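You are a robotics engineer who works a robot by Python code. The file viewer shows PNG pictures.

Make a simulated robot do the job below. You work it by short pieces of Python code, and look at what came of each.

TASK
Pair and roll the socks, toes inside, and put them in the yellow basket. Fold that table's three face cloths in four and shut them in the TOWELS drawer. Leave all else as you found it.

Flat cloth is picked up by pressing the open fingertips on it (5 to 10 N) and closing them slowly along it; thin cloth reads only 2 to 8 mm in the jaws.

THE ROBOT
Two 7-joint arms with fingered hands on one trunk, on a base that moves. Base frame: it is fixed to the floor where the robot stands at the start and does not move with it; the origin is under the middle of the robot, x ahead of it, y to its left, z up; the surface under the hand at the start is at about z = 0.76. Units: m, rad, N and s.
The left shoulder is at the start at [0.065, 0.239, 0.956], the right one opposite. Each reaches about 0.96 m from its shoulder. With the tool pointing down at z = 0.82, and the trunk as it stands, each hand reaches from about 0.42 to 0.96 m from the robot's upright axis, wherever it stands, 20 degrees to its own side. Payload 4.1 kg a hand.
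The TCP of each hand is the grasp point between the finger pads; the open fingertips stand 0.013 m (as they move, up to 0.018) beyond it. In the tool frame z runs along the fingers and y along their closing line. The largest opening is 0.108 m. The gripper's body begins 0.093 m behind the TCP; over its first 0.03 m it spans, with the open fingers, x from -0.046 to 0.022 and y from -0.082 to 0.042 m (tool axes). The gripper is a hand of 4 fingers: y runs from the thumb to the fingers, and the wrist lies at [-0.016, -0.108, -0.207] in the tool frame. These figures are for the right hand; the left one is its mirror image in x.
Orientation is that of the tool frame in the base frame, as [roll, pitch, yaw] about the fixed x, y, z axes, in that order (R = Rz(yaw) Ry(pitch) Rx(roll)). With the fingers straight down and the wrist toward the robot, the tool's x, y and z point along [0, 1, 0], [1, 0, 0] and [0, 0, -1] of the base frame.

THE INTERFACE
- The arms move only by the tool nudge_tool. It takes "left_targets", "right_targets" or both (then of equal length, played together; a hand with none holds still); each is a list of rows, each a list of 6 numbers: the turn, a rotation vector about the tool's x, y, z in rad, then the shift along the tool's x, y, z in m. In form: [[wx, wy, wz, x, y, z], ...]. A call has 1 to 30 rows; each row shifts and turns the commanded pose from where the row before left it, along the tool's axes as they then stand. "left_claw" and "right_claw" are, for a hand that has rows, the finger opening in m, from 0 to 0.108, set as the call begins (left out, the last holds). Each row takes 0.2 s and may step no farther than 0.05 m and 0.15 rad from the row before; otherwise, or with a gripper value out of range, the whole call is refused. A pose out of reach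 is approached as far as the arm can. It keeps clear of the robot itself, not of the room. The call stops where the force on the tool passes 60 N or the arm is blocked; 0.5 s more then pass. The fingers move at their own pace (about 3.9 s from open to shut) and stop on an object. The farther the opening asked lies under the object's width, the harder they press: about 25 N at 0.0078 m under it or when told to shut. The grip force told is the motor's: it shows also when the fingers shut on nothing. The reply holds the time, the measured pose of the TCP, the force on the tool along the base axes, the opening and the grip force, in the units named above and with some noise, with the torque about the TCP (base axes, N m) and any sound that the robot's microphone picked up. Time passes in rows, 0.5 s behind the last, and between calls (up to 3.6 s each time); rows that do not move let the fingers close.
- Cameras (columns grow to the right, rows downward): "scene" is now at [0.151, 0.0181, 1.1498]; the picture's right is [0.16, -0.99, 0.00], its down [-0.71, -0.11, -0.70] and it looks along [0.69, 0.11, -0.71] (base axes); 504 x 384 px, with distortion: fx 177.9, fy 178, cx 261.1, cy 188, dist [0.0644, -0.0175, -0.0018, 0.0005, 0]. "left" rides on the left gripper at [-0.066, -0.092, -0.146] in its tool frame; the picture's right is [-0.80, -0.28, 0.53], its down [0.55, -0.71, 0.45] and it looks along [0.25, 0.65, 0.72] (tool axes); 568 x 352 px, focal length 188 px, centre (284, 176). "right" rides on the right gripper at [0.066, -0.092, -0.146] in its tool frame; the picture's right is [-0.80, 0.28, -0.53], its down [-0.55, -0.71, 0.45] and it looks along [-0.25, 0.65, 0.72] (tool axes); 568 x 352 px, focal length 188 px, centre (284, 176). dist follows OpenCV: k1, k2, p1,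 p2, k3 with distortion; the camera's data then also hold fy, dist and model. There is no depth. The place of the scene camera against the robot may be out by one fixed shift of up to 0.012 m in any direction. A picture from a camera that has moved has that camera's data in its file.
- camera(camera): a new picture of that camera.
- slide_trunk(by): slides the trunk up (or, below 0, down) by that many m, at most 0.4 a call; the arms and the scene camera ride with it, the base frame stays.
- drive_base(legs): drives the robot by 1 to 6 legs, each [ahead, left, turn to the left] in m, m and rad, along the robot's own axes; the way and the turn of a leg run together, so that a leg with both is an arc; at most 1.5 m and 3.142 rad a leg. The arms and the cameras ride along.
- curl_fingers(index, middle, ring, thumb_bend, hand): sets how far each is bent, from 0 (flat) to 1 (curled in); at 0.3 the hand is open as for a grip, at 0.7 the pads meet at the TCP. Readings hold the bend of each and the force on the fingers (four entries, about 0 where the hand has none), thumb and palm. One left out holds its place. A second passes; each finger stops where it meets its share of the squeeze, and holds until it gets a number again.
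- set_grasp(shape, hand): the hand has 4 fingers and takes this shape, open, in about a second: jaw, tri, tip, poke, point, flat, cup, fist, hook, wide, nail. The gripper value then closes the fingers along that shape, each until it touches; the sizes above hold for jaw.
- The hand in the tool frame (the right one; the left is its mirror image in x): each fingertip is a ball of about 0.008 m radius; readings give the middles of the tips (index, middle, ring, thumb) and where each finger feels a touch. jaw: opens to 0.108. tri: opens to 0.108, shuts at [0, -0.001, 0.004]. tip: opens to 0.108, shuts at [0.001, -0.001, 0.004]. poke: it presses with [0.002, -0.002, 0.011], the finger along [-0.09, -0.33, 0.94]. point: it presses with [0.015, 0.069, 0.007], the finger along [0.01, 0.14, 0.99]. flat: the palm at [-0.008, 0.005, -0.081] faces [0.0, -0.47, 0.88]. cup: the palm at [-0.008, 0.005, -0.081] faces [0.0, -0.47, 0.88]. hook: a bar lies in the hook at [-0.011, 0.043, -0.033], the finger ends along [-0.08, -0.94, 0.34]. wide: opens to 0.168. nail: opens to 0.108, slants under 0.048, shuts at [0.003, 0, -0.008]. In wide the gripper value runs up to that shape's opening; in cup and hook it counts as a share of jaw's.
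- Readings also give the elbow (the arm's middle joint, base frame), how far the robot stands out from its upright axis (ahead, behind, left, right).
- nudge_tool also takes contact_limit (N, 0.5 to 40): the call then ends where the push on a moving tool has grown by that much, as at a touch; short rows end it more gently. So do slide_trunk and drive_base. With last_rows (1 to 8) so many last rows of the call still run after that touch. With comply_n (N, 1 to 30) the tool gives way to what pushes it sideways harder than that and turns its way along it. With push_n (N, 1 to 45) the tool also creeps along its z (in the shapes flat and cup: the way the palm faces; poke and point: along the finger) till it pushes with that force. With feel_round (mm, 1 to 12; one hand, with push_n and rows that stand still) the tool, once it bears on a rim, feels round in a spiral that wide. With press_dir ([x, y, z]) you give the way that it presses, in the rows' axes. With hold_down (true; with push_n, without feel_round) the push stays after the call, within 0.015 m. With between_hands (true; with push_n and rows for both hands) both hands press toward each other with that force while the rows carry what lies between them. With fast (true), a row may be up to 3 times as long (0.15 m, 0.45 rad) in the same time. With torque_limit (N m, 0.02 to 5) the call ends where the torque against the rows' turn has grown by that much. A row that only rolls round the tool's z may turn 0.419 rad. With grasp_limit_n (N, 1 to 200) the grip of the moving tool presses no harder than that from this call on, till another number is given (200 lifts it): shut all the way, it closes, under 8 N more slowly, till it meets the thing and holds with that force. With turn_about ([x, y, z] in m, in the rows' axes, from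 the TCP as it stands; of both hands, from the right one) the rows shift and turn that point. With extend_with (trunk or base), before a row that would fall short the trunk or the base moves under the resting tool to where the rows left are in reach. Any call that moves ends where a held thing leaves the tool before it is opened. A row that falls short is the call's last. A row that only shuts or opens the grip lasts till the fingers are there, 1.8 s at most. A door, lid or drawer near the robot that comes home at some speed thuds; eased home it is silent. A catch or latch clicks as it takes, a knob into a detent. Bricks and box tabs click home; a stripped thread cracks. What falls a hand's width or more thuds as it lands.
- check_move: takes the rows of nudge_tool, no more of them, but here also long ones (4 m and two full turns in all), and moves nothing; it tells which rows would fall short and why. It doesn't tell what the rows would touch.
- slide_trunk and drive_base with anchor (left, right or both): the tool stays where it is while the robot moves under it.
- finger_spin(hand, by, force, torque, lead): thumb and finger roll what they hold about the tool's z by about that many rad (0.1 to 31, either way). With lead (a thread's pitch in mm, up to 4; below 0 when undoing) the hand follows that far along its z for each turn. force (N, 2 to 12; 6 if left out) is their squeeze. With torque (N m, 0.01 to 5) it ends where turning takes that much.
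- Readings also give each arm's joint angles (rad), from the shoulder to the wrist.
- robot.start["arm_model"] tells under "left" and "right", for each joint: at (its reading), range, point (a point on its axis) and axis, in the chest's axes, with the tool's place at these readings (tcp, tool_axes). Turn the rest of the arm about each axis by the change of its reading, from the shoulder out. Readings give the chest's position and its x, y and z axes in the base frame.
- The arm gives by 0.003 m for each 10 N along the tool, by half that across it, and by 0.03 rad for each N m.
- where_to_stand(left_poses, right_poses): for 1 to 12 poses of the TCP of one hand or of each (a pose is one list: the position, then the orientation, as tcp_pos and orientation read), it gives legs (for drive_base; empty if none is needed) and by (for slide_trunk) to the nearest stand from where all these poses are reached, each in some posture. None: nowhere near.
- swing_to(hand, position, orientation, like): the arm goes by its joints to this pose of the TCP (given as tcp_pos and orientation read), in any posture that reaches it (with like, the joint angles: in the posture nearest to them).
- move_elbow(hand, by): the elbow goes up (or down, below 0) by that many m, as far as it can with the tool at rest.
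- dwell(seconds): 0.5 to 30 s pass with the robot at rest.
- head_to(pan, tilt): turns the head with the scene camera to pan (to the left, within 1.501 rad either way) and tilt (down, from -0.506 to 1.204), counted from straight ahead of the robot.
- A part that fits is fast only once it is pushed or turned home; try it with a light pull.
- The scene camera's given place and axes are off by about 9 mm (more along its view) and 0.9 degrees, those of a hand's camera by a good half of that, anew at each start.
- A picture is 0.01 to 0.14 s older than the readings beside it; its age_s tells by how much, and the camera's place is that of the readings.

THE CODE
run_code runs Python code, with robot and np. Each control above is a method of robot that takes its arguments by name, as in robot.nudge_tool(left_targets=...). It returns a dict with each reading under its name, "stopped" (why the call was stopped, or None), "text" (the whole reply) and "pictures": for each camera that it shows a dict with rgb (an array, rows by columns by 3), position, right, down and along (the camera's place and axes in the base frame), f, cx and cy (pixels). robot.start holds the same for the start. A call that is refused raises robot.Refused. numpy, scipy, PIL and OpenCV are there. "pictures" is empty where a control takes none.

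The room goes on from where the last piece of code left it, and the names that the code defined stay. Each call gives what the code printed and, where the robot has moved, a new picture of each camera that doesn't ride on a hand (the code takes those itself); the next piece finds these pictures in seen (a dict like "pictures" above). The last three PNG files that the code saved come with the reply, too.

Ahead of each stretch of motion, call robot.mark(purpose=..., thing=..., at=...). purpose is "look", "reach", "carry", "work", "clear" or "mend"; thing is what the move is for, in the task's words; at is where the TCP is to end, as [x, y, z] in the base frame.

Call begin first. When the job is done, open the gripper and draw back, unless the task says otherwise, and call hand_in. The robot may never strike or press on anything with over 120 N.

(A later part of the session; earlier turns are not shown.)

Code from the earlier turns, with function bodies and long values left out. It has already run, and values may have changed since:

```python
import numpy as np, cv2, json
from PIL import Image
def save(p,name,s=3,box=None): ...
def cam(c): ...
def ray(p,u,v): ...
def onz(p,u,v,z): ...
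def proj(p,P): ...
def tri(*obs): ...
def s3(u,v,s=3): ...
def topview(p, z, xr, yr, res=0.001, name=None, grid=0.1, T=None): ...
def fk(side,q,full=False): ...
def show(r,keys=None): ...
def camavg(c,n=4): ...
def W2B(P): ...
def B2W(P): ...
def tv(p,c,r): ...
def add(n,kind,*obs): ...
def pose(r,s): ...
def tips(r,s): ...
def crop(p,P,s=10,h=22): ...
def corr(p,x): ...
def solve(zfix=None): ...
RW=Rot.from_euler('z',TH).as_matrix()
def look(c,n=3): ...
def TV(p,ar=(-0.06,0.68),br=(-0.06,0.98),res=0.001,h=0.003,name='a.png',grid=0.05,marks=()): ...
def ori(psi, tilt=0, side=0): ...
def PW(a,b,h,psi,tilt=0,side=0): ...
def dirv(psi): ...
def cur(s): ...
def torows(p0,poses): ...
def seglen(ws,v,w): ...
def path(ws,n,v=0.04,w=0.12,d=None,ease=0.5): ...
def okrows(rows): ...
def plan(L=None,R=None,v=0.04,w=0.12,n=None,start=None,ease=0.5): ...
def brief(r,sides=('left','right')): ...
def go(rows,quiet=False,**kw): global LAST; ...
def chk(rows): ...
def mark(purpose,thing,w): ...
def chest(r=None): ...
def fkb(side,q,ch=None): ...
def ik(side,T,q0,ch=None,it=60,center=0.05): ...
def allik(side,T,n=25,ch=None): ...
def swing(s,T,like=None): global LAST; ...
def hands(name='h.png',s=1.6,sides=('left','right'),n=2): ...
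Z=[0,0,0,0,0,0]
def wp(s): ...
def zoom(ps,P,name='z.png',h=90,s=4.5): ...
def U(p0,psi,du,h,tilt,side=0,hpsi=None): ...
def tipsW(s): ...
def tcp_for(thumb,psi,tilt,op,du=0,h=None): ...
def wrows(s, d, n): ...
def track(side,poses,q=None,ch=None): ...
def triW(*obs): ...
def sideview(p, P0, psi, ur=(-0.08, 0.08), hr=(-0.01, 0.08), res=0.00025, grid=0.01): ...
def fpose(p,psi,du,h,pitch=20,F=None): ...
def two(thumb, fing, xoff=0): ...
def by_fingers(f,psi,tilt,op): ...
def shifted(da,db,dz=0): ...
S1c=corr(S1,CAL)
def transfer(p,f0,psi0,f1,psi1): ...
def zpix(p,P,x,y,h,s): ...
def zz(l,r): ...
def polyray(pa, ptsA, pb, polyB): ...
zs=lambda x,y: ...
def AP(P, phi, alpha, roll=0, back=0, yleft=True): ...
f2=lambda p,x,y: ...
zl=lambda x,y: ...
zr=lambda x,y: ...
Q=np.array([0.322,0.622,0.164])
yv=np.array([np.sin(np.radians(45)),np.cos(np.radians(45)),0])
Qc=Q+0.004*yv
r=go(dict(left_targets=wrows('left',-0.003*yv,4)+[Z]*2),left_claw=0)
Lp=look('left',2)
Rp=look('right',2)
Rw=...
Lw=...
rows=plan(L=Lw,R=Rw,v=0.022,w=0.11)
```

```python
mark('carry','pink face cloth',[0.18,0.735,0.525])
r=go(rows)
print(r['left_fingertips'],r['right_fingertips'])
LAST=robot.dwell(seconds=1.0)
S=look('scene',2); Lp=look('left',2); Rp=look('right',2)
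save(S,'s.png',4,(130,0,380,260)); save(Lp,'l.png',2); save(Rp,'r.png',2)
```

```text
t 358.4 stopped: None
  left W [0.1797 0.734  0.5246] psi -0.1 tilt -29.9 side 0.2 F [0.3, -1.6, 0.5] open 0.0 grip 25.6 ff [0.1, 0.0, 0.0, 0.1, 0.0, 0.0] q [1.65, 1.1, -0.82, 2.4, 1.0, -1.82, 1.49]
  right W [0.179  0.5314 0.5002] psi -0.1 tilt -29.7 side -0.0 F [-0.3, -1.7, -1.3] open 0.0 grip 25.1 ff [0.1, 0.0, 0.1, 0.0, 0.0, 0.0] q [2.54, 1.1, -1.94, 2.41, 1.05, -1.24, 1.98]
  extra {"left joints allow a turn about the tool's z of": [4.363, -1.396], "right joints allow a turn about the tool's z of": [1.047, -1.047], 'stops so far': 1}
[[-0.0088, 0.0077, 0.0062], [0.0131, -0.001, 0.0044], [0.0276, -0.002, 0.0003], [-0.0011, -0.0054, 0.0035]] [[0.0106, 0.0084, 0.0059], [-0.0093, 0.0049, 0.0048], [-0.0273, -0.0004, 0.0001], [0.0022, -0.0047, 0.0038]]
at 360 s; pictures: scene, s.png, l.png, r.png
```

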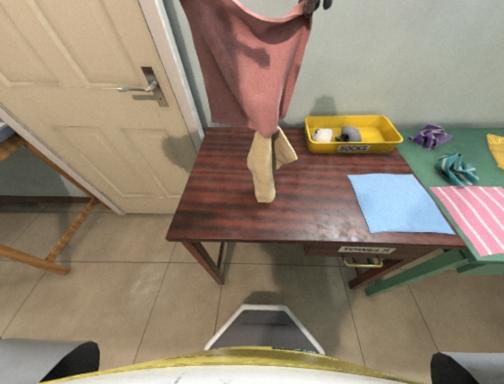

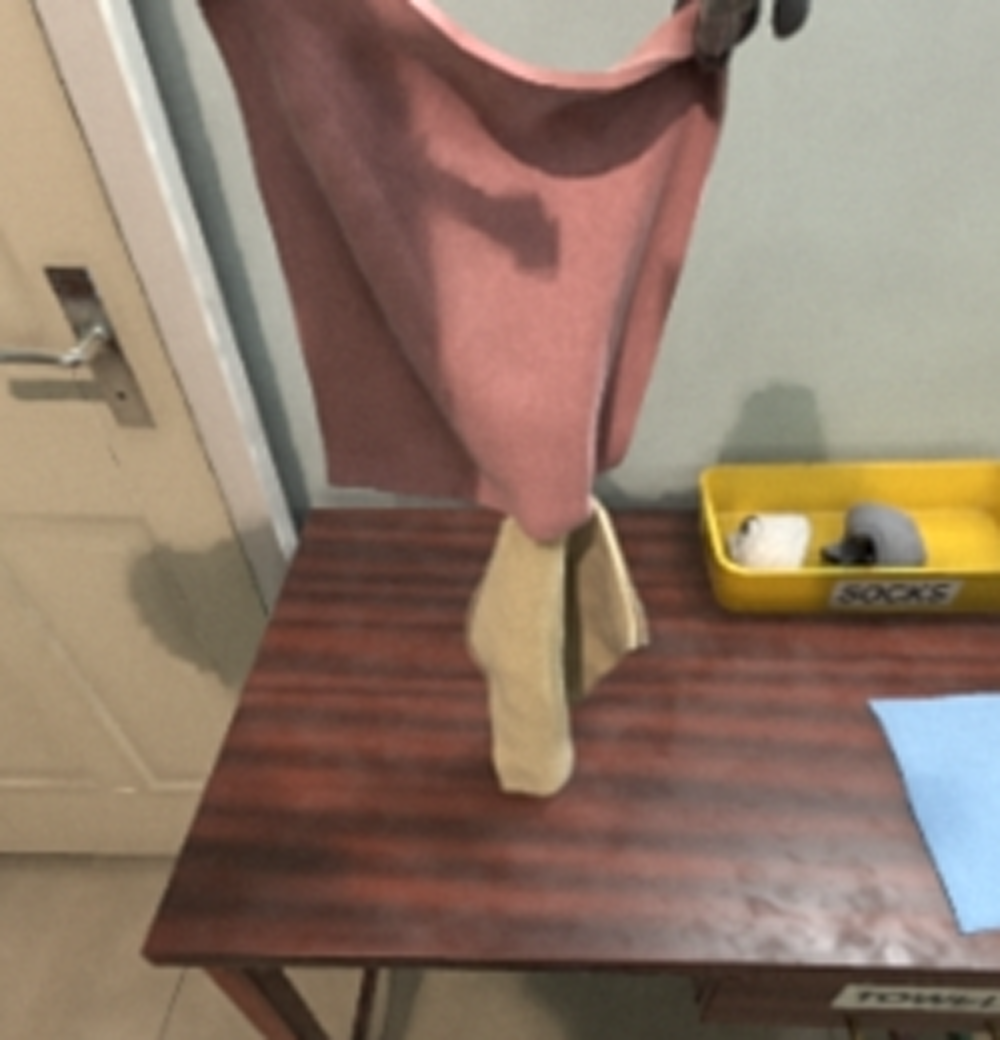

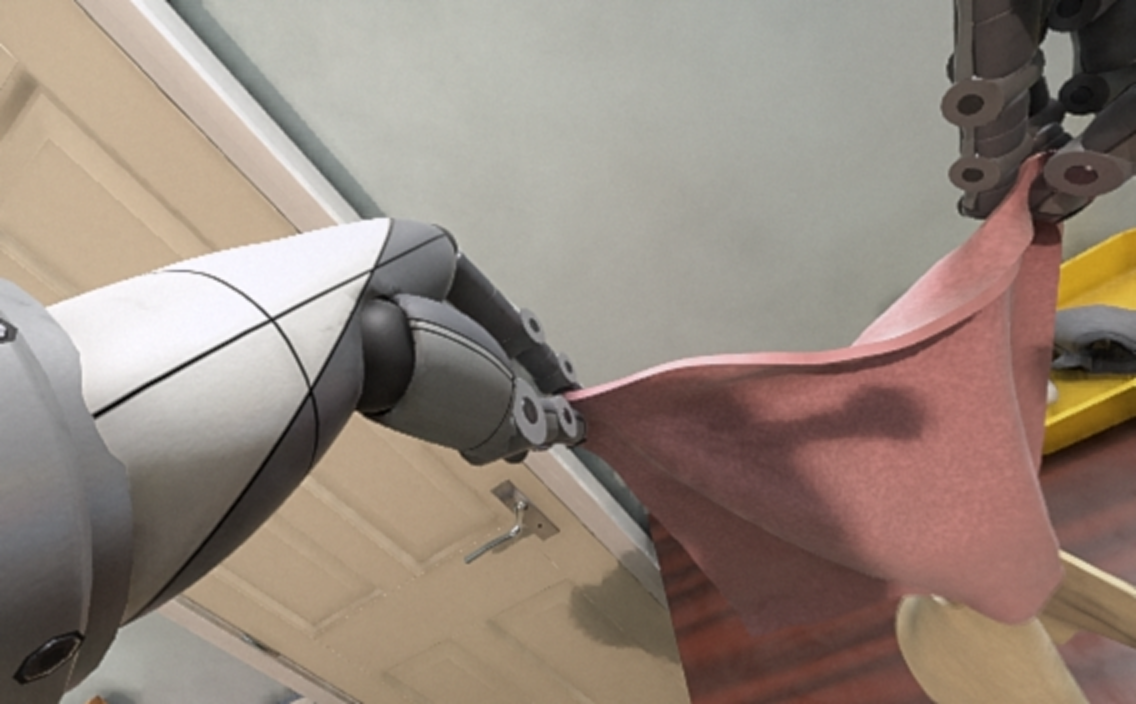

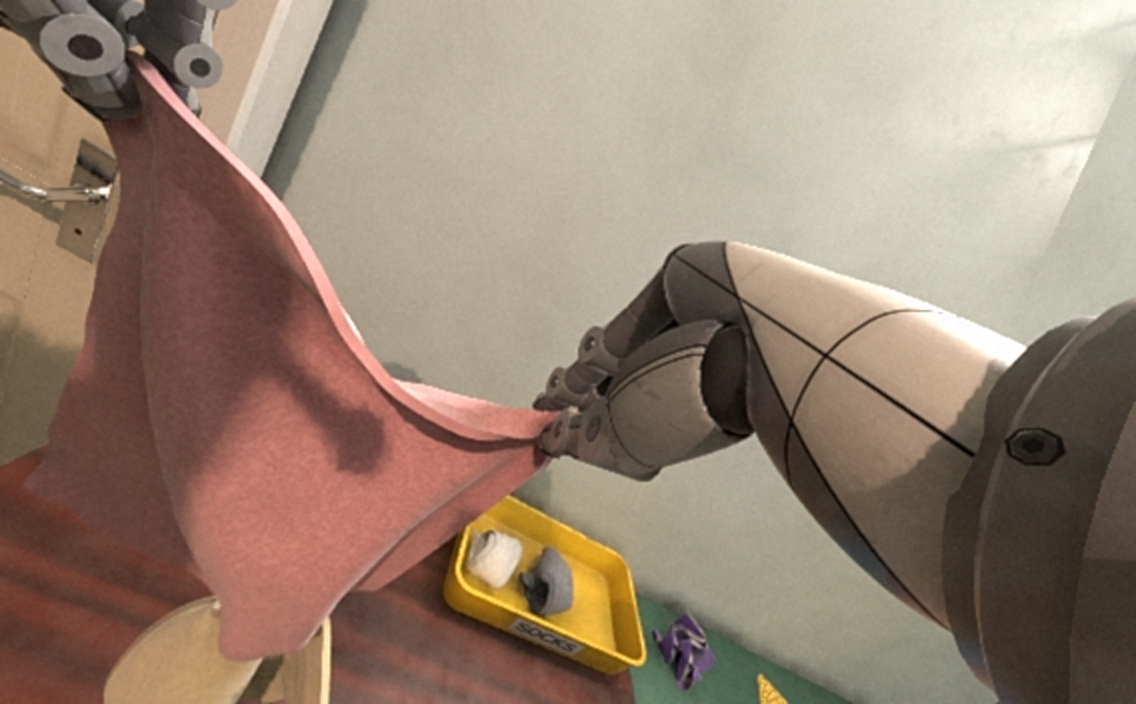

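```python
S=look('scene',3); Lp=look('left',3); Rp=look('right',3)
save(S,'s.png',9,(225,105,325,215)); save(Lp,'l.png',6,(360,240,568,352)); save(Rp,'r.png',6,(0,220,220,352))
f2=lambda p,x,y:(p,(x+.5)/2-.5,(y+.5)/2-.5)
print('BL',triW(f2(Lp,752,632),f2(Rp,25,487)), triW((S,130+330/4,485/4),f2(Rp,25,487)))
print('link1',triW(f2(Lp,935,598),f2(Rp,215,598)))
print('link2',triW(f2(Lp,1060,560),f2(Rp,325,615)))
eL=[f2(Lp,*q) for q in [(570,397),(630,378),(690,362),(780,358),(850,353),(920,335),(980,305),(1020,250),(1035,165)]]
eR=[f2(Rp,*q) for q in [(135,58),(200,125),(270,200),(310,270),(350,345),(400,400),(460,430),(520,435),(560,415)]]
pts=np.array([x[0] for x in polyray(Lp,eL,Rp,eR)]); print(pts, np.linalg.norm(np.diff(pts,axis=0),axis=1).sum())
```

```text
BL (array([0.204 , 0.7433, 0.2823]), [0.0026, 0.0026]) (array([0.1942, 0.7371, 0.2943]), [0.0002, 0.0002])
link1 (array([0.1941, 0.6283, 0.2647]), [0.0016, 0.0016])
link2 (array([0.1808, 0.5691, 0.2982]), [0.0049, 0.0049])
[[0.1758 0.7214 0.5339]
 [0.1683 0.694  0.5298]
 [0.1698 0.6709 0.5206]
 [0.1627 0.6428 0.5058]
 [0.28   0.576  0.3963]
 [0.1367 0.6123 0.5066]
 [0.1594 0.5796 0.4855]
 [0.1723 0.5535 0.487 ]
 [0.1787 0.5373 0.5098]] 0.5473100542395044
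at 363 s; pictures: s.png, l.png, r.png
```

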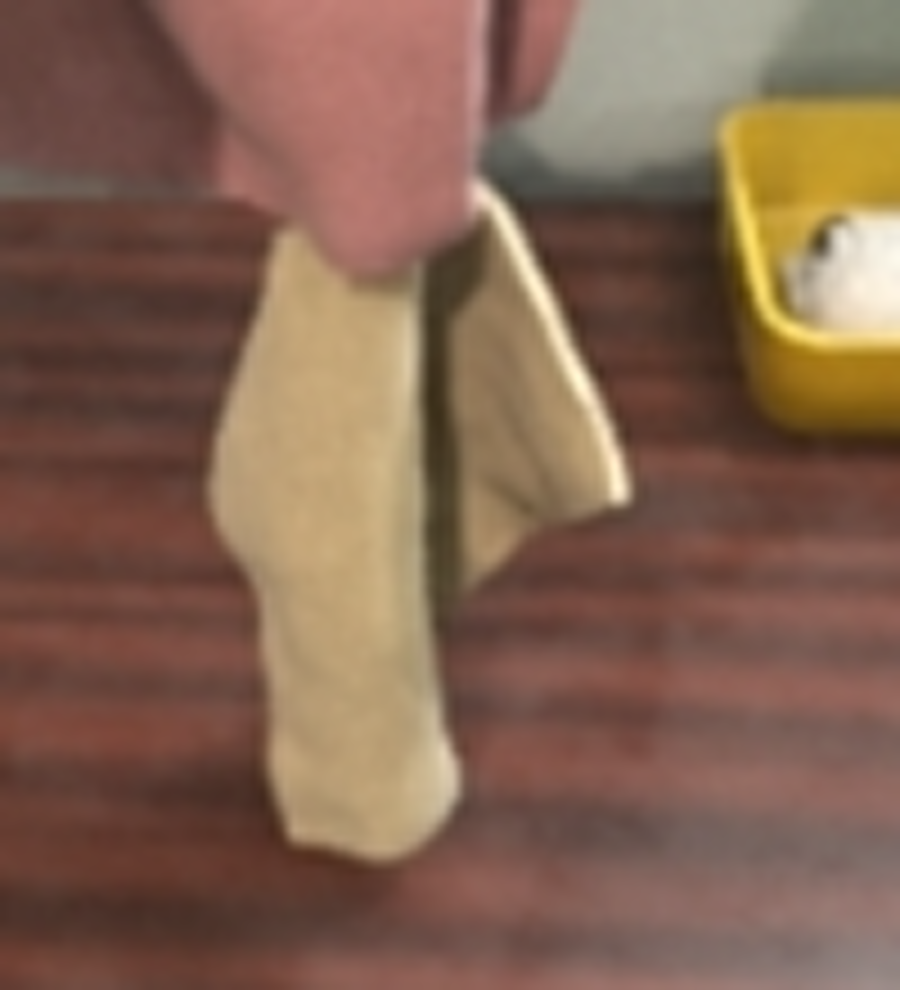

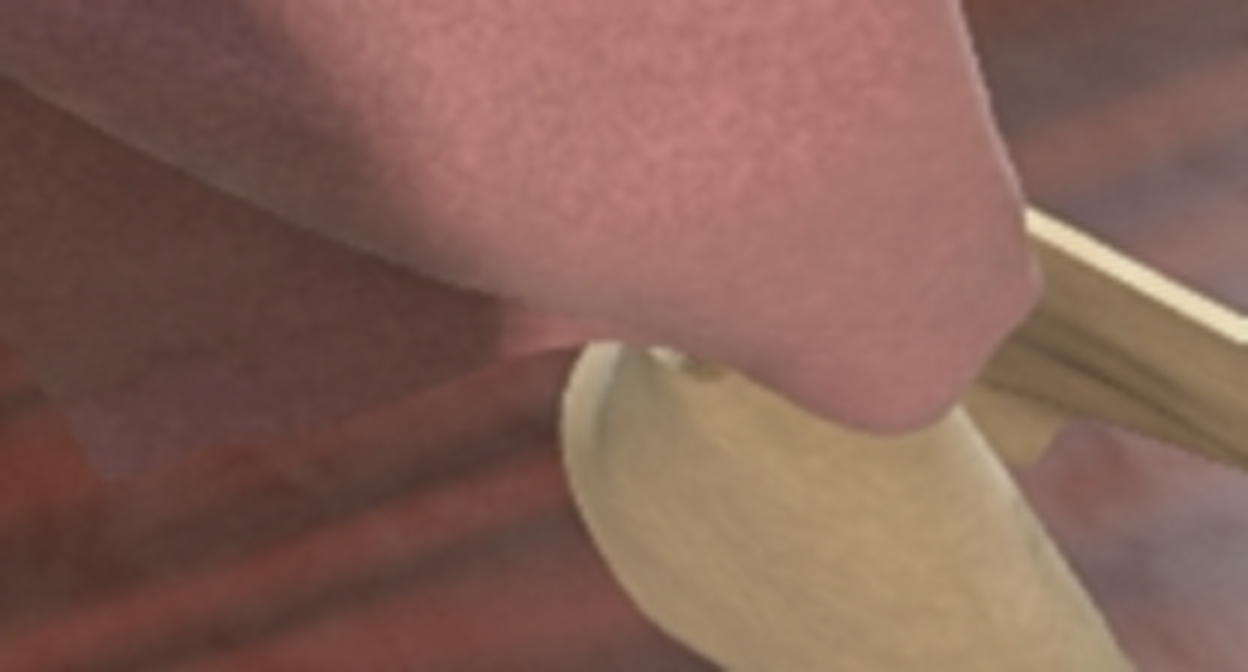

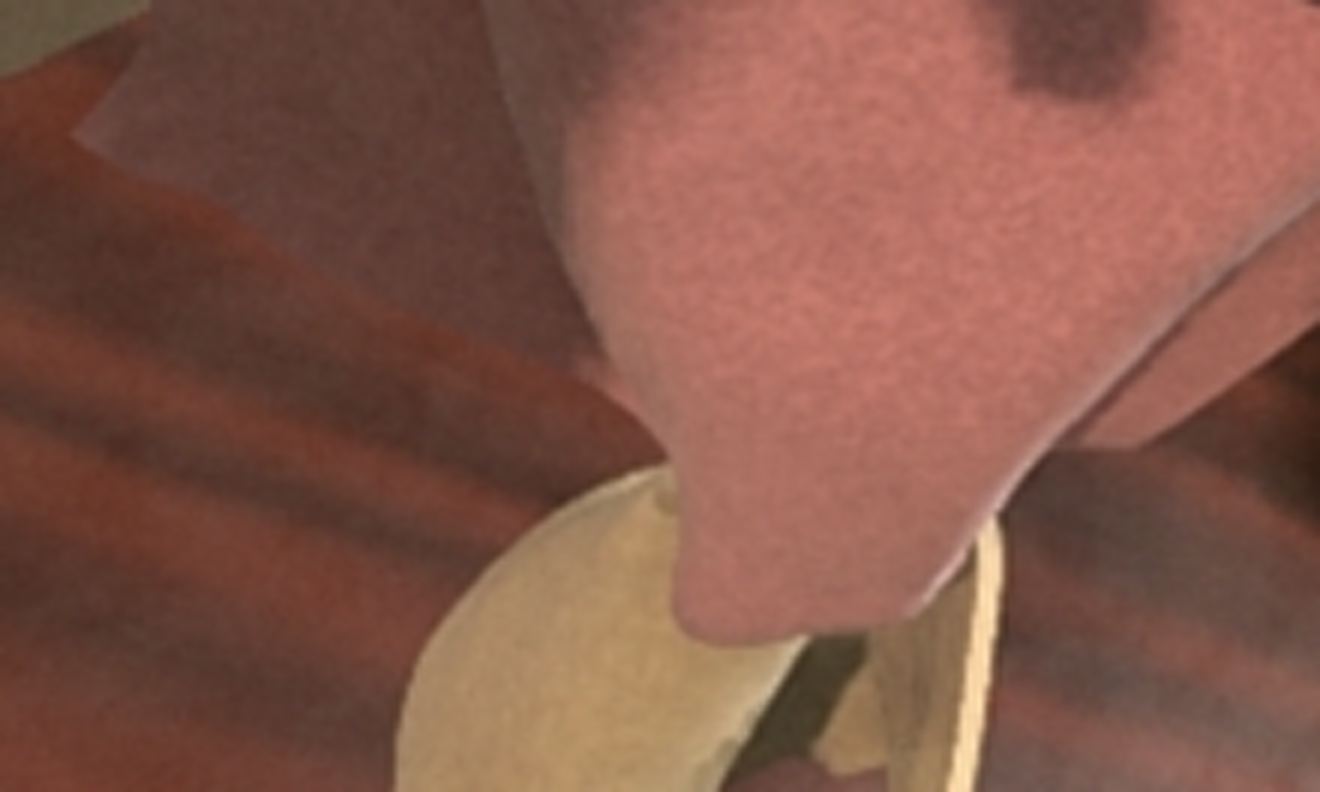

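```python
def ona(p,u,v,a):
    o,d=ray(p,u,v); o=B2W(o); d=RW.T@d; return (o+d*(a-o[0])/d[0]).round(3)
for a in (0.15,0.18,0.21): print('ybottom',ona(S,225+380/9,105+862/9,a),'BR',ona(S,225+540/9,105+112/9,a),'Y2',ona(S,225+630/9,105+500/9,a))
print(triW((S,225+540/9,105+112/9),(Rp,1140/6,220+447/6)))
print(triW((S,225+630/9,105+500/9),(Rp,975/6,220+792/6)))
```

```text
ybottom [ 0.15   0.591 -0.002] BR [0.15  0.556 0.331] Y2 [0.15  0.515 0.201]
ybottom [ 0.18   0.591 -0.046] BR [0.18  0.552 0.314] Y2 [0.18  0.509 0.174]
ybottom [ 0.21   0.591 -0.089] BR [0.21  0.549 0.296] Y2 [0.21  0.502 0.146]
(array([0.2148, 0.5453, 0.2943]), [0.0035, 0.0035])
(array([0.2109, 0.5096, 0.1448]), [0.0073, 0.0073])
at 363 s; pictures: none, as the robot has not moved
```

```python
def two_h(a,h,dh=0.025,bl=0.745,br=0.522,tilt=-30): return PW(a,bl,h,0,tilt),PW(a,br,h-dh,0,tilt)
ps=[two_h(0.205,0.485),two_h(0.30,0.385),two_h(0.385,0.275)]
mark('carry','pink face cloth',[0.385,0.745,0.275])
rows=plan(L=[p[0] for p in ps],R=[p[1] for p in ps],v=0.018)
r=go(rows)
print(r['left_fingertips'],r['right_fingertips'])
S=look('scene',2); Lp=look('left',2); Rp=look('right',2)
save(S,'s.png',5,(160,50,360,250)); save(Lp,'l.png',2); save(Rp,'r.png',2)
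```

```text
t 367.3 stopped: None
  left W [0.3859 0.7437 0.2756] psi -0.2 tilt -30.2 side 0.1 F [-0.2, -2.6, -0.4] open 0.0 grip 24.7 ff [0.1, 0.0, 0.0, 0.0, 0.1, 0.1] q [1.2, 0.91, -1.14, 1.94, 0.29, -1.27, 1.43]
  right W [0.3858 0.522  0.251 ] psi 0.2 tilt -30.1 side 0.1 F [-0.1, -0.3, 0.3] open 0.0 grip 25.2 ff [0.1, 0.0, 0.1, 0.1, 0.1, 0.0] q [1.9, 0.81, -2.12, 1.91, 0.36, -1.05, 2.21]
  extra {"left joints allow a turn about the tool's z of": [1.047, -1.047], "right joints allow a turn about the tool's z of": [1.396, -6.283], 'stops so far': 1}
[[-0.0088, 0.0077, 0.0062], [0.0131, -0.001, 0.0044], [0.0276, -0.002, 0.0003], [-0.0011, -0.0054, 0.0035]] [[0.0106, 0.0084, 0.0059], [-0.0093, 0.0049, 0.0048], [-0.0273, -0.0004, 0.0001], [0.0022, -0.0047, 0.0038]]
at 368 s; pictures: scene, s.png, l.png, r.png
```

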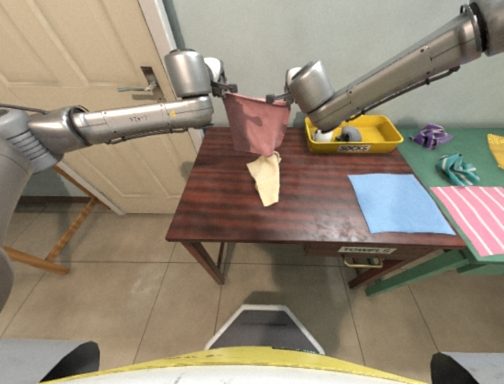

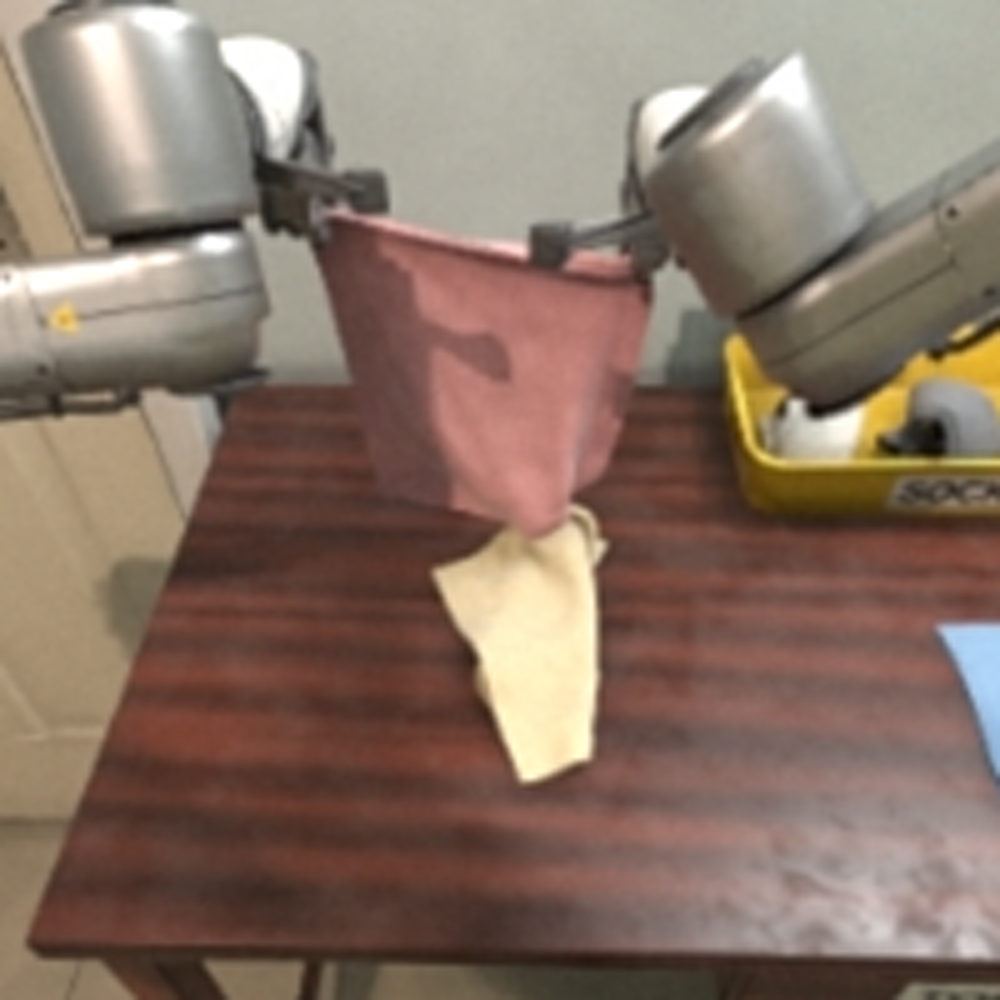

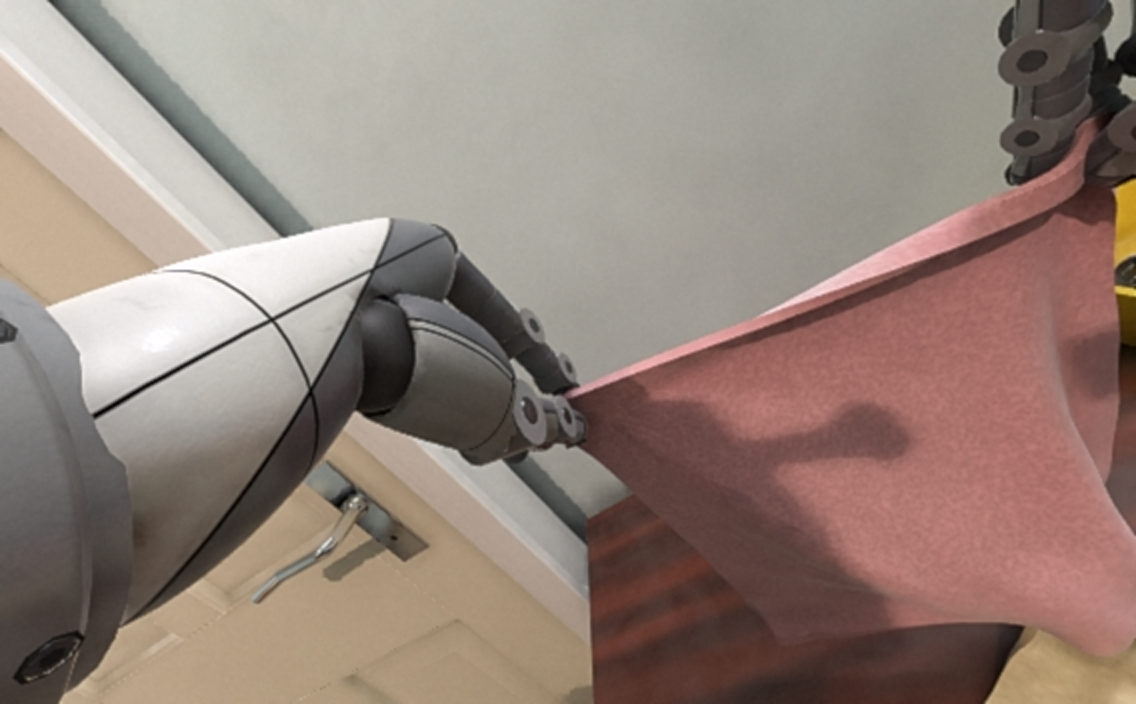

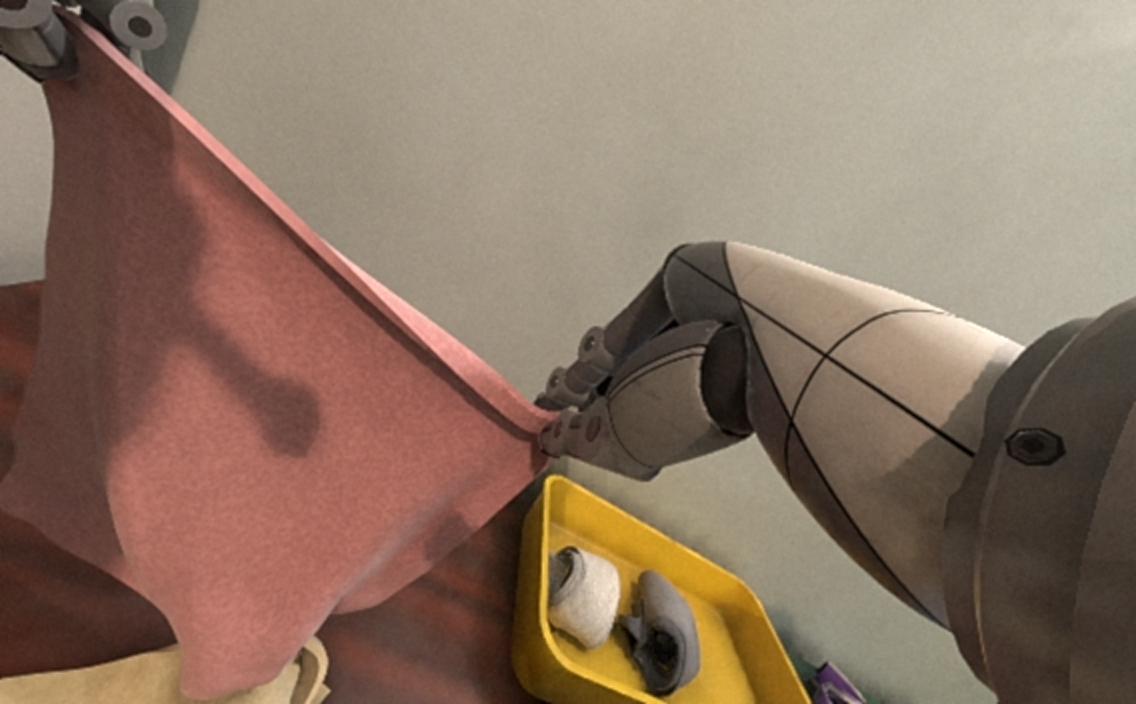

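```python
ps=[two_h(0.45,0.22,0.022),two_h(0.535,0.125,0.015)]
mark('work','pink face cloth',[0.535,0.745,0.125])
rows=plan(L=[p[0] for p in ps],R=[p[1] for p in ps],v=0.015); chk(rows)
r=go(rows)
S=look('scene',2); Lp=look('left',2); Rp=look('right',2)
save(S,'s.png',6,(180,80,350,230)); save(Lp,'l.png',2); save(Rp,'r.png',2)
```

```text
15 rows: every row is in reach
left fingertips at the last pose, as now bent (base frame): [[1.262, 0.759, 0.903], [1.257, 0.782, 0.9], [1.256, 0.797, 0.903], [1.251, 0.769, 0.898]]
right fingertips at the last pose, as now bent (base frame): [[1.23, 0.557, 0.888], [1.223, 0.538, 0.887], [1.214, 0.521, 0.889], [1.216, 0.55, 0.883]]
t 372.1 stopped: None
  left W [0.5354 0.7449 0.1249] psi -0.1 tilt -30.1 side -0.0 F [-0.5, -2.7, -1.0] open 0.0 grip 25.0 ff [0.1, 0.0, 0.0, 0.1, 0.0, 0.0] q [1.13, 0.58, -1.23, 1.15, 0.11, -0.75, 1.44]
  right W [0.5368 0.5215 0.11  ] psi -0.2 tilt -29.9 side -0.3 F [-0.9, 1.3, -0.6] open 0.0 grip 25.3 ff [0.0, 0.0, 0.1, 0.0, 0.1, 0.1] q [1.56, 0.49, -2.1, 1.1, 0.27, -0.67, 2.18]
  extra {"left joints allow a turn about the tool's z of": [1.396, -1.047], "right joints allow a turn about the tool's z of": [1.047, -1.222], 'stops so far': 1}
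at 372 s; pictures: scene, s.png, l.png, r.png
```

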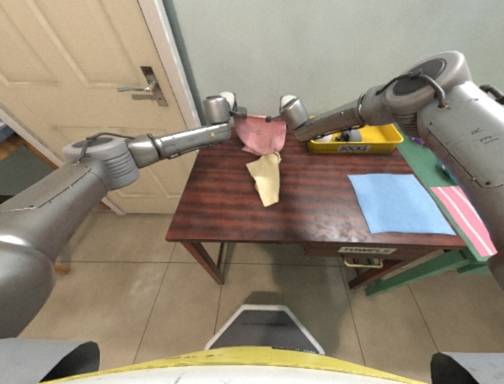

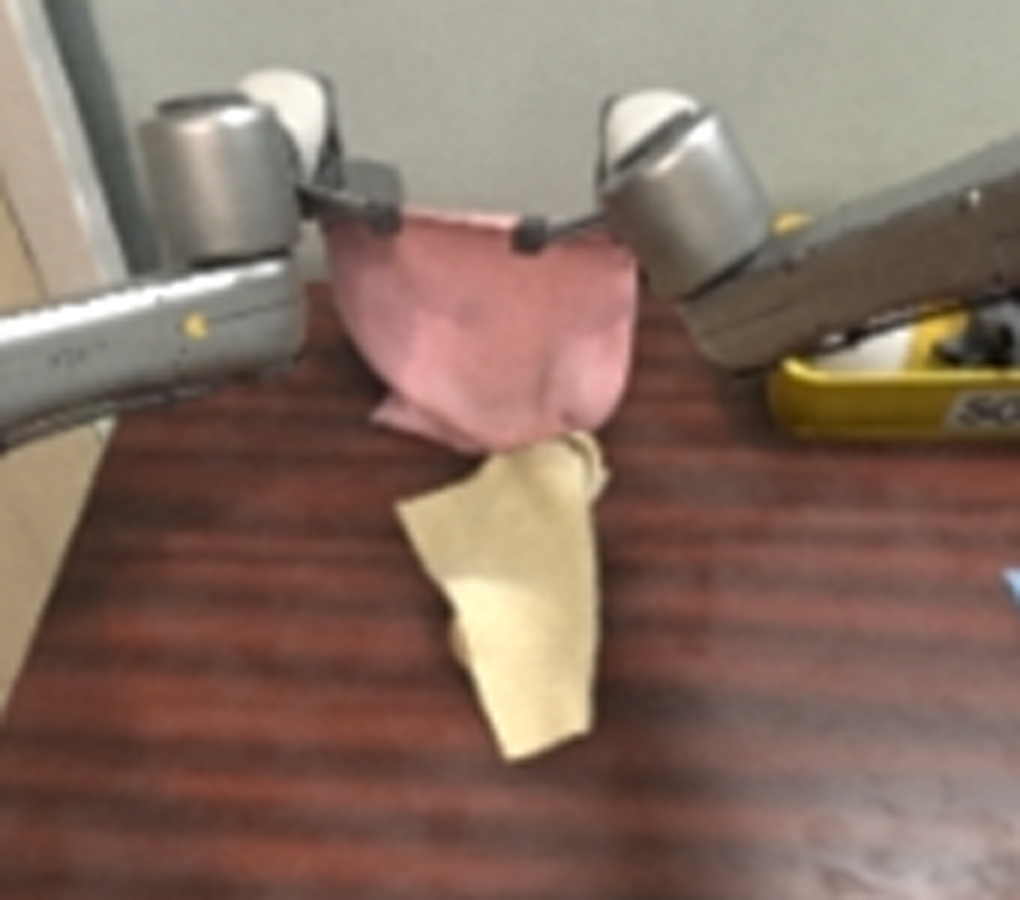

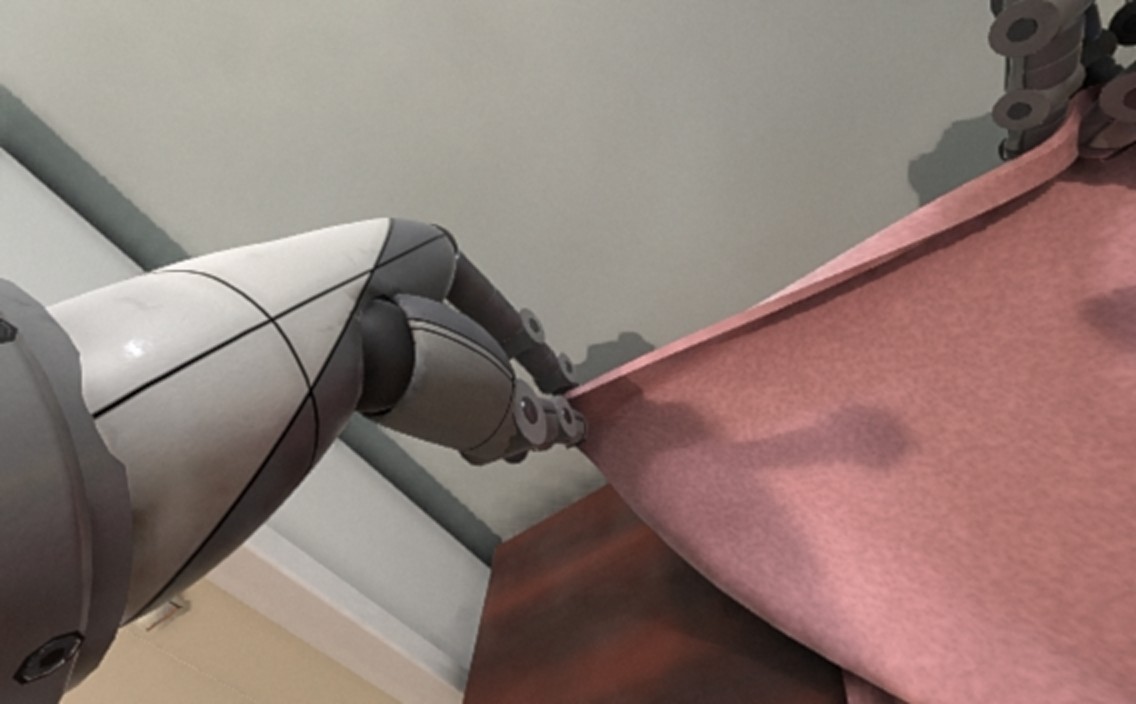

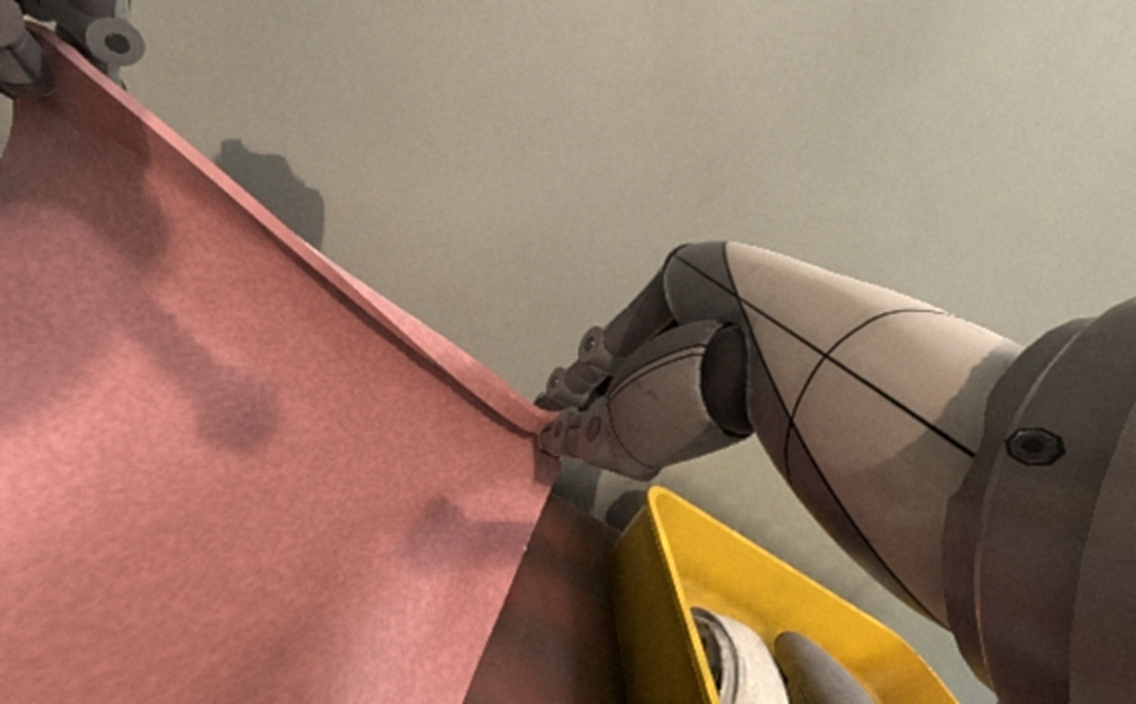

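```python
S=look('scene',12)
im=S['rgb'][110:175,230:300].astype(np.float32); im=cv2.resize(im,None,fx=13,fy=13,interpolation=cv2.INTER_LANCZOS4)
im=im+1.2*(im-cv2.GaussianBlur(im,(0,0),14)); Image.fromarray(np.clip(im,0,255).astype(np.uint8)).save('s.png')
TV(S,(0.1,0.62),(0.45,0.85),0.0006,0.008,'a.png');
```

```text
at 372 s; pictures: s.png, a.png
```

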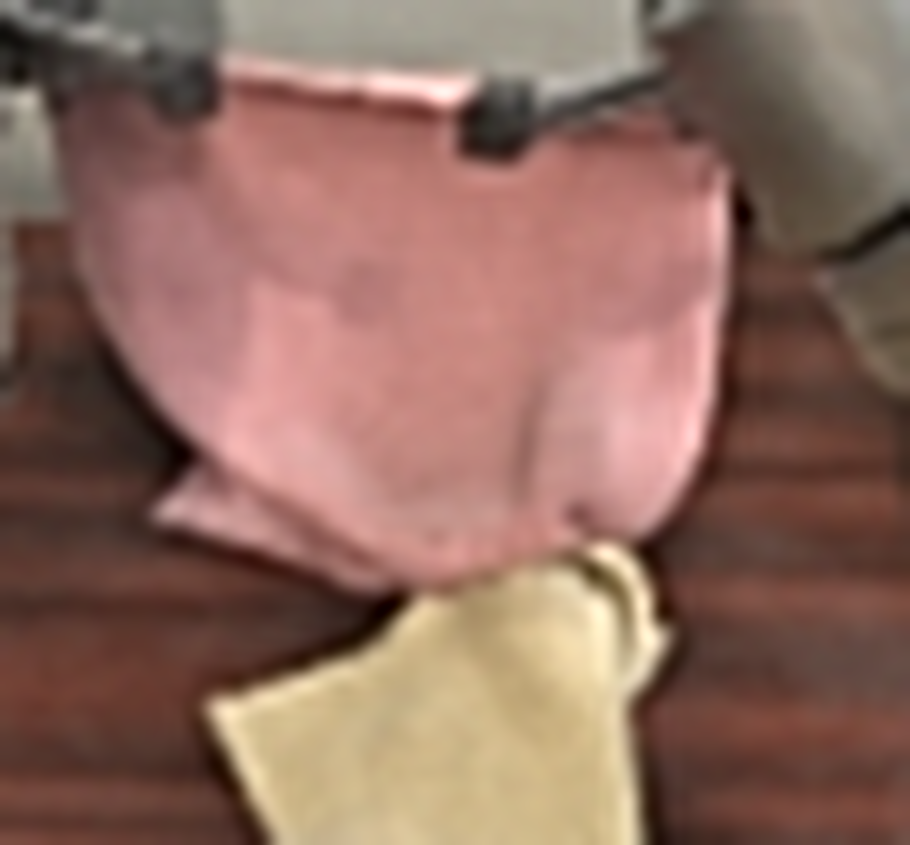

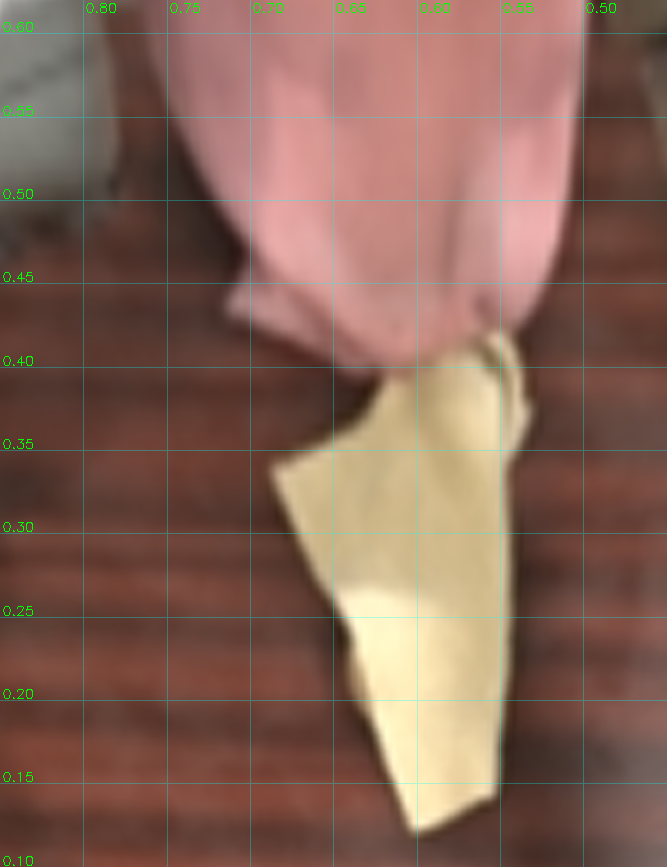

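```python
for tl in (0,15):
  print('tilt',tl)
  ps=[two_h(0.42,0.27,tilt=-25),two_h(0.25,0.33,tilt=-15),two_h(0.08,0.32,tilt=tl/2),two_h(-0.04,0.27,tilt=tl),two_h(-0.04,0.1,tilt=tl),two_h(0.05,0.06,tilt=tl),two_h(0.2,0.05,tilt=0)]
  track('left',[p[0] for p in ps]); track('right',[p[1] for p in ps])
```

```text
tilt 0
   [0.42  0.745 0.27 ] [ 1.25  0.86 -1.14  1.78  0.44 -1.21  1.34] err 0.000 elbow [0.04 1.03 0.35]
   [0.25  0.745 0.33 ] [ 1.57  1.16 -1.33  2.32  0.85 -1.41  1.61] err 0.000 elbow [-0.01  1.09  0.49]
   [0.08  0.745 0.32 ] [ 1.82  1.33 -1.36  2.49  1.33 -1.46  1.81] err 0.140 elbow [-0.07  1.11  0.55]
   [-0.04   0.745  0.27 ] [ 1.58  1.85 -1.02  2.49  1.45 -1.35  1.84] err 0.517 elbow [-0.25  1.19  0.53]
   [-0.04   0.745  0.1  ] [ 0.47  0.79 -1.26  2.49  0.02 -1.99  1.48] err 0.211 elbow [-0.13  1.08  0.13]
   [0.05  0.745 0.06 ] [ 0.53  0.81 -1.12  2.49  0.18 -1.87  1.45] err 0.084 elbow [-0.11  1.08  0.15]
   [0.2   0.745 0.05 ] [ 0.88  0.91 -1.23  2.22  0.46 -1.46  1.5 ] err 0.000 elbow [-0.03  1.08  0.25]
   [0.42  0.522 0.245] [ 1.41  0.77 -1.4   1.73  0.43 -1.2   1.57] err 0.000 elbow [0.07 0.21 0.39]
   [0.25  0.522 0.305] [ 1.67  0.98 -1.47  2.27  0.81 -1.46  1.77] err 0.000 elbow [0.03 0.17 0.5 ]
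   [0.08  0.522 0.295] [ 1.93  1.07 -1.51  2.49  1.26 -1.46  2.04] err 0.106 elbow [-0.01  0.17  0.58]
   [-0.04   0.522  0.245] [ 1.93  1.13 -1.51  2.49  1.25 -1.57  2.38] err 0.399 elbow [-0.02  0.15  0.58]
   [-0.04   0.522  0.075] [ 1.12  0.67 -1.84  2.49  0.31 -1.99  2.25] err 0.179 elbow [0.04 0.21 0.26]
   [0.05  0.522 0.035] [ 0.96  0.74 -1.6   2.49  0.27 -1.82  1.92] err 0.020 elbow [0.01 0.17 0.23]
   [0.2   0.522 0.025] [ 1.03  0.76 -1.43  2.13  0.44 -1.48  1.68] err 0.000 elbow [0.02 0.17 0.25]
tilt 15
   [0.42  0.745 0.27 ] [ 1.25  0.86 -1.14  1.78  0.44 -1.21  1.34] err 0.000 elbow [0.04 1.03 0.35]
   [0.25  0.745 0.33 ] [ 1.57  1.16 -1.33  2.32  0.85 -1.41  1.61] err 0.000 elbow [-0.01  1.09  0.49]
   [0.08  0.745 0.32 ] [ 1.87  1.31 -1.38  2.49  1.5  -1.41  1.73] err 0.074 elbow [-0.07  1.1   0.56]
   [-0.04   0.745  0.27 ] [ 1.8   1.45 -1.24  2.49  1.67 -1.4   1.88] err 0.295 elbow [-0.11  1.14  0.55]
   [-0.04   0.745  0.1  ] [ 1.12  1.19 -1.55  2.49  0.7  -1.67  2.  ] err 0.326 elbow [-0.05  1.13  0.36]
   [0.05  0.745 0.06 ] [ 1.11  1.05 -1.53  2.49  0.71 -1.5   1.83] err 0.063 elbow [-0.02  1.1   0.33]
   [0.2   0.745 0.05 ] [ 1.    0.96 -1.38  2.23  0.48 -1.39  1.61] err 0.000 elbow [-0.01  1.08  0.29]
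   [0.42  0.522 0.245] [ 1.41  0.77 -1.4   1.73  0.43 -1.2   1.57] err 0.000 elbow [0.07 0.21 0.39]
   [0.25  0.522 0.305] [ 1.67  0.98 -1.47  2.27  0.81 -1.46  1.77] err 0.000 elbow [0.03 0.17 0.5 ]
   [0.08  0.522 0.295] [ 1.94  1.07 -1.49  2.49  1.42 -1.4   1.94] err 0.046 elbow [-0.01  0.17  0.58]
   [-0.04   0.522  0.245] [ 1.93  1.09 -1.45  2.49  1.52 -1.39  2.19] err 0.256 elbow [-0.01  0.16  0.58]
   [-0.04   0.522  0.075] [ 1.26  0.81 -1.69  2.49  0.73 -1.75  2.24] err 0.204 elbow [0.05 0.18 0.33]
   [0.05  0.522 0.035] [ 1.2   0.82 -1.63  2.48  0.71 -1.55  1.99] err 0.000 elbow [0.04 0.17 0.31]
   [0.2   0.522 0.025] [ 1.05  0.77 -1.46  2.13  0.45 -1.46  1.71] err 0.000 elbow [0.03 0.17 0.26]
at 372 s; pictures: none, as the robot has not moved
```

```python
for u,v in [(67,272),(95,202),(12,252),(52,258)]: print(B2W(onz(S,u,v,0.02)).round(2))
save(S1c,'s.png',2); save(S,'s2.png',2)
print(B2W(np.array(LAST['chest position'])))
```

```text
[ 0.07  1.92 -0.76]
[ 0.63  2.08 -0.76]
[ 0.2   2.4  -0.76]
[ 0.16  2.09 -0.76]
[-0.37203793  0.5986921   0.3765    ]
at 372 s; pictures: s.png, s2.png
```

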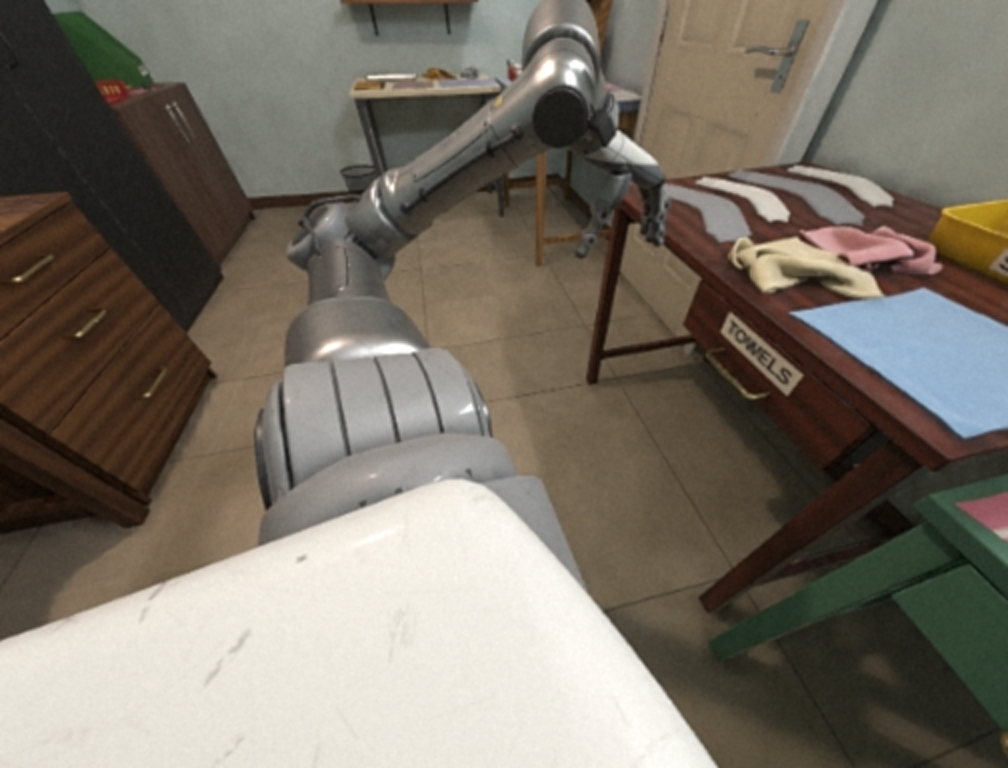

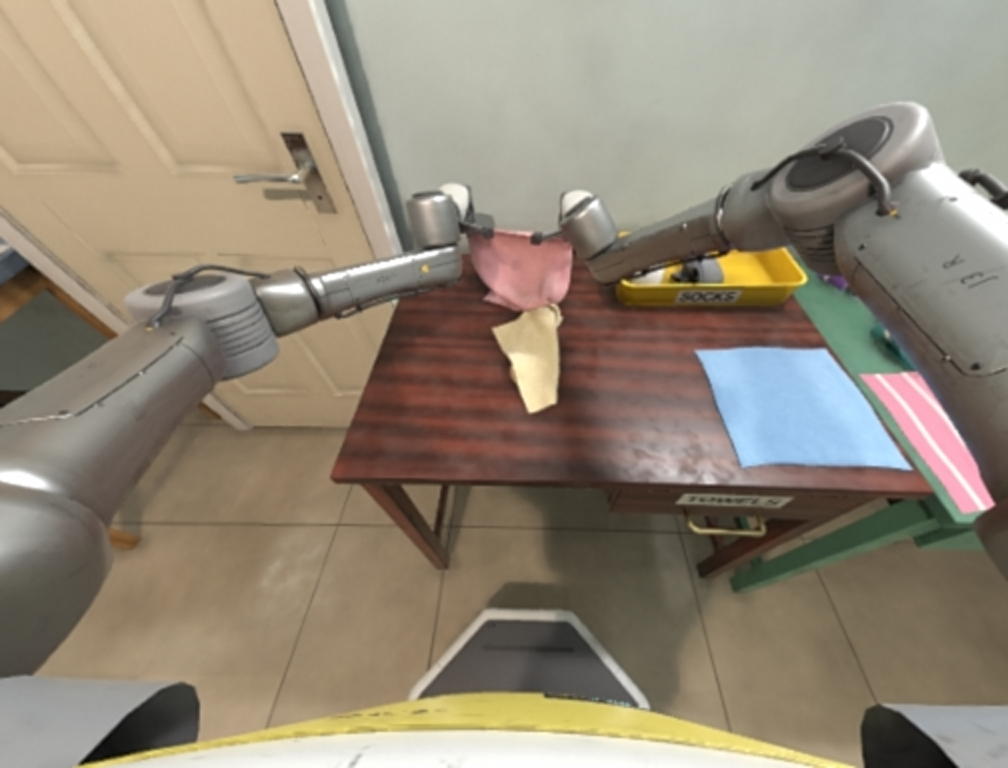

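```python
mark('mend','pink face cloth',[-0.04,0.745,0.11])
ps=[two_h(0.48,0.22,0.02,tilt=-27),two_h(0.38,0.31,0.022,tilt=-20),two_h(0.24,0.33,0.022,tilt=-10)]
rows=plan(L=[p[0] for p in ps],R=[p[1] for p in ps],v=0.028)
r=go(rows)
S=look('scene',2); save(S,'s0.png',5,(160,50,360,250))
LAST=robot.drive_base(legs=[[-0.28,0,0]]); brief(LAST); print(B2W(np.array(LAST['chest position'])))
S=look('scene',2); save(S,'s.png',5,(160,50,360,250))
```

```text
t 375.4 stopped: None
  left W [0.2393 0.7451 0.3313] psi -0.1 tilt -10.2 side -0.0 F [-0.1, -2.5, -0.3] open 0.0 grip 24.9 ff [0.0, 0.1, 0.0, 0.0, 0.0, 0.0] q [1.39, 1.07, -1.02, 2.3, 0.94, -1.6, 1.47]
  right W [0.2377 0.5202 0.3082] psi 0.1 tilt -10.5 side 0.1 F [0.5, 2.4, -1.3] open 0.0 grip 24.8 ff [0.0, 0.0, 0.0, 0.0, 0.0, 0.0] q [2.27, 0.95, -2.16, 2.28, 0.94, -0.97, 2.05]
  extra {"left joints allow a turn about the tool's z of": [4.189, -1.571], "right joints allow a turn about the tool's z of": [1.222, -1.047], 'stops so far': 1}
t 378.6 stopped: None
  left W [-0.042   0.7446  0.3307] psi -0.1 tilt -10.0 side -0.0 F [-0.5, -4.5, -1.1] open 0.0 grip 25.2 ff [0.0, 0.0, 0.0, 0.0, 0.0, 0.0] q [1.39, 1.07, -1.02, 2.3, 0.95, -1.6, 1.47]
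  right W [-0.0436  0.5194  0.3076] psi 0.1 tilt -10.4 side 0.1 F [0.8, 2.8, -1.7] open 0.0 grip 24.9 ff [0.1, 0.1, 0.0, 0.0, 0.0, 0.0] q [2.27, 0.95, -2.16, 2.28, 0.95, -0.97, 2.04]
  extra {'stops so far': 1}
[-0.65529855  0.5978338   0.3763    ]
at 379 s; pictures: scene, s0.png, s.png
```

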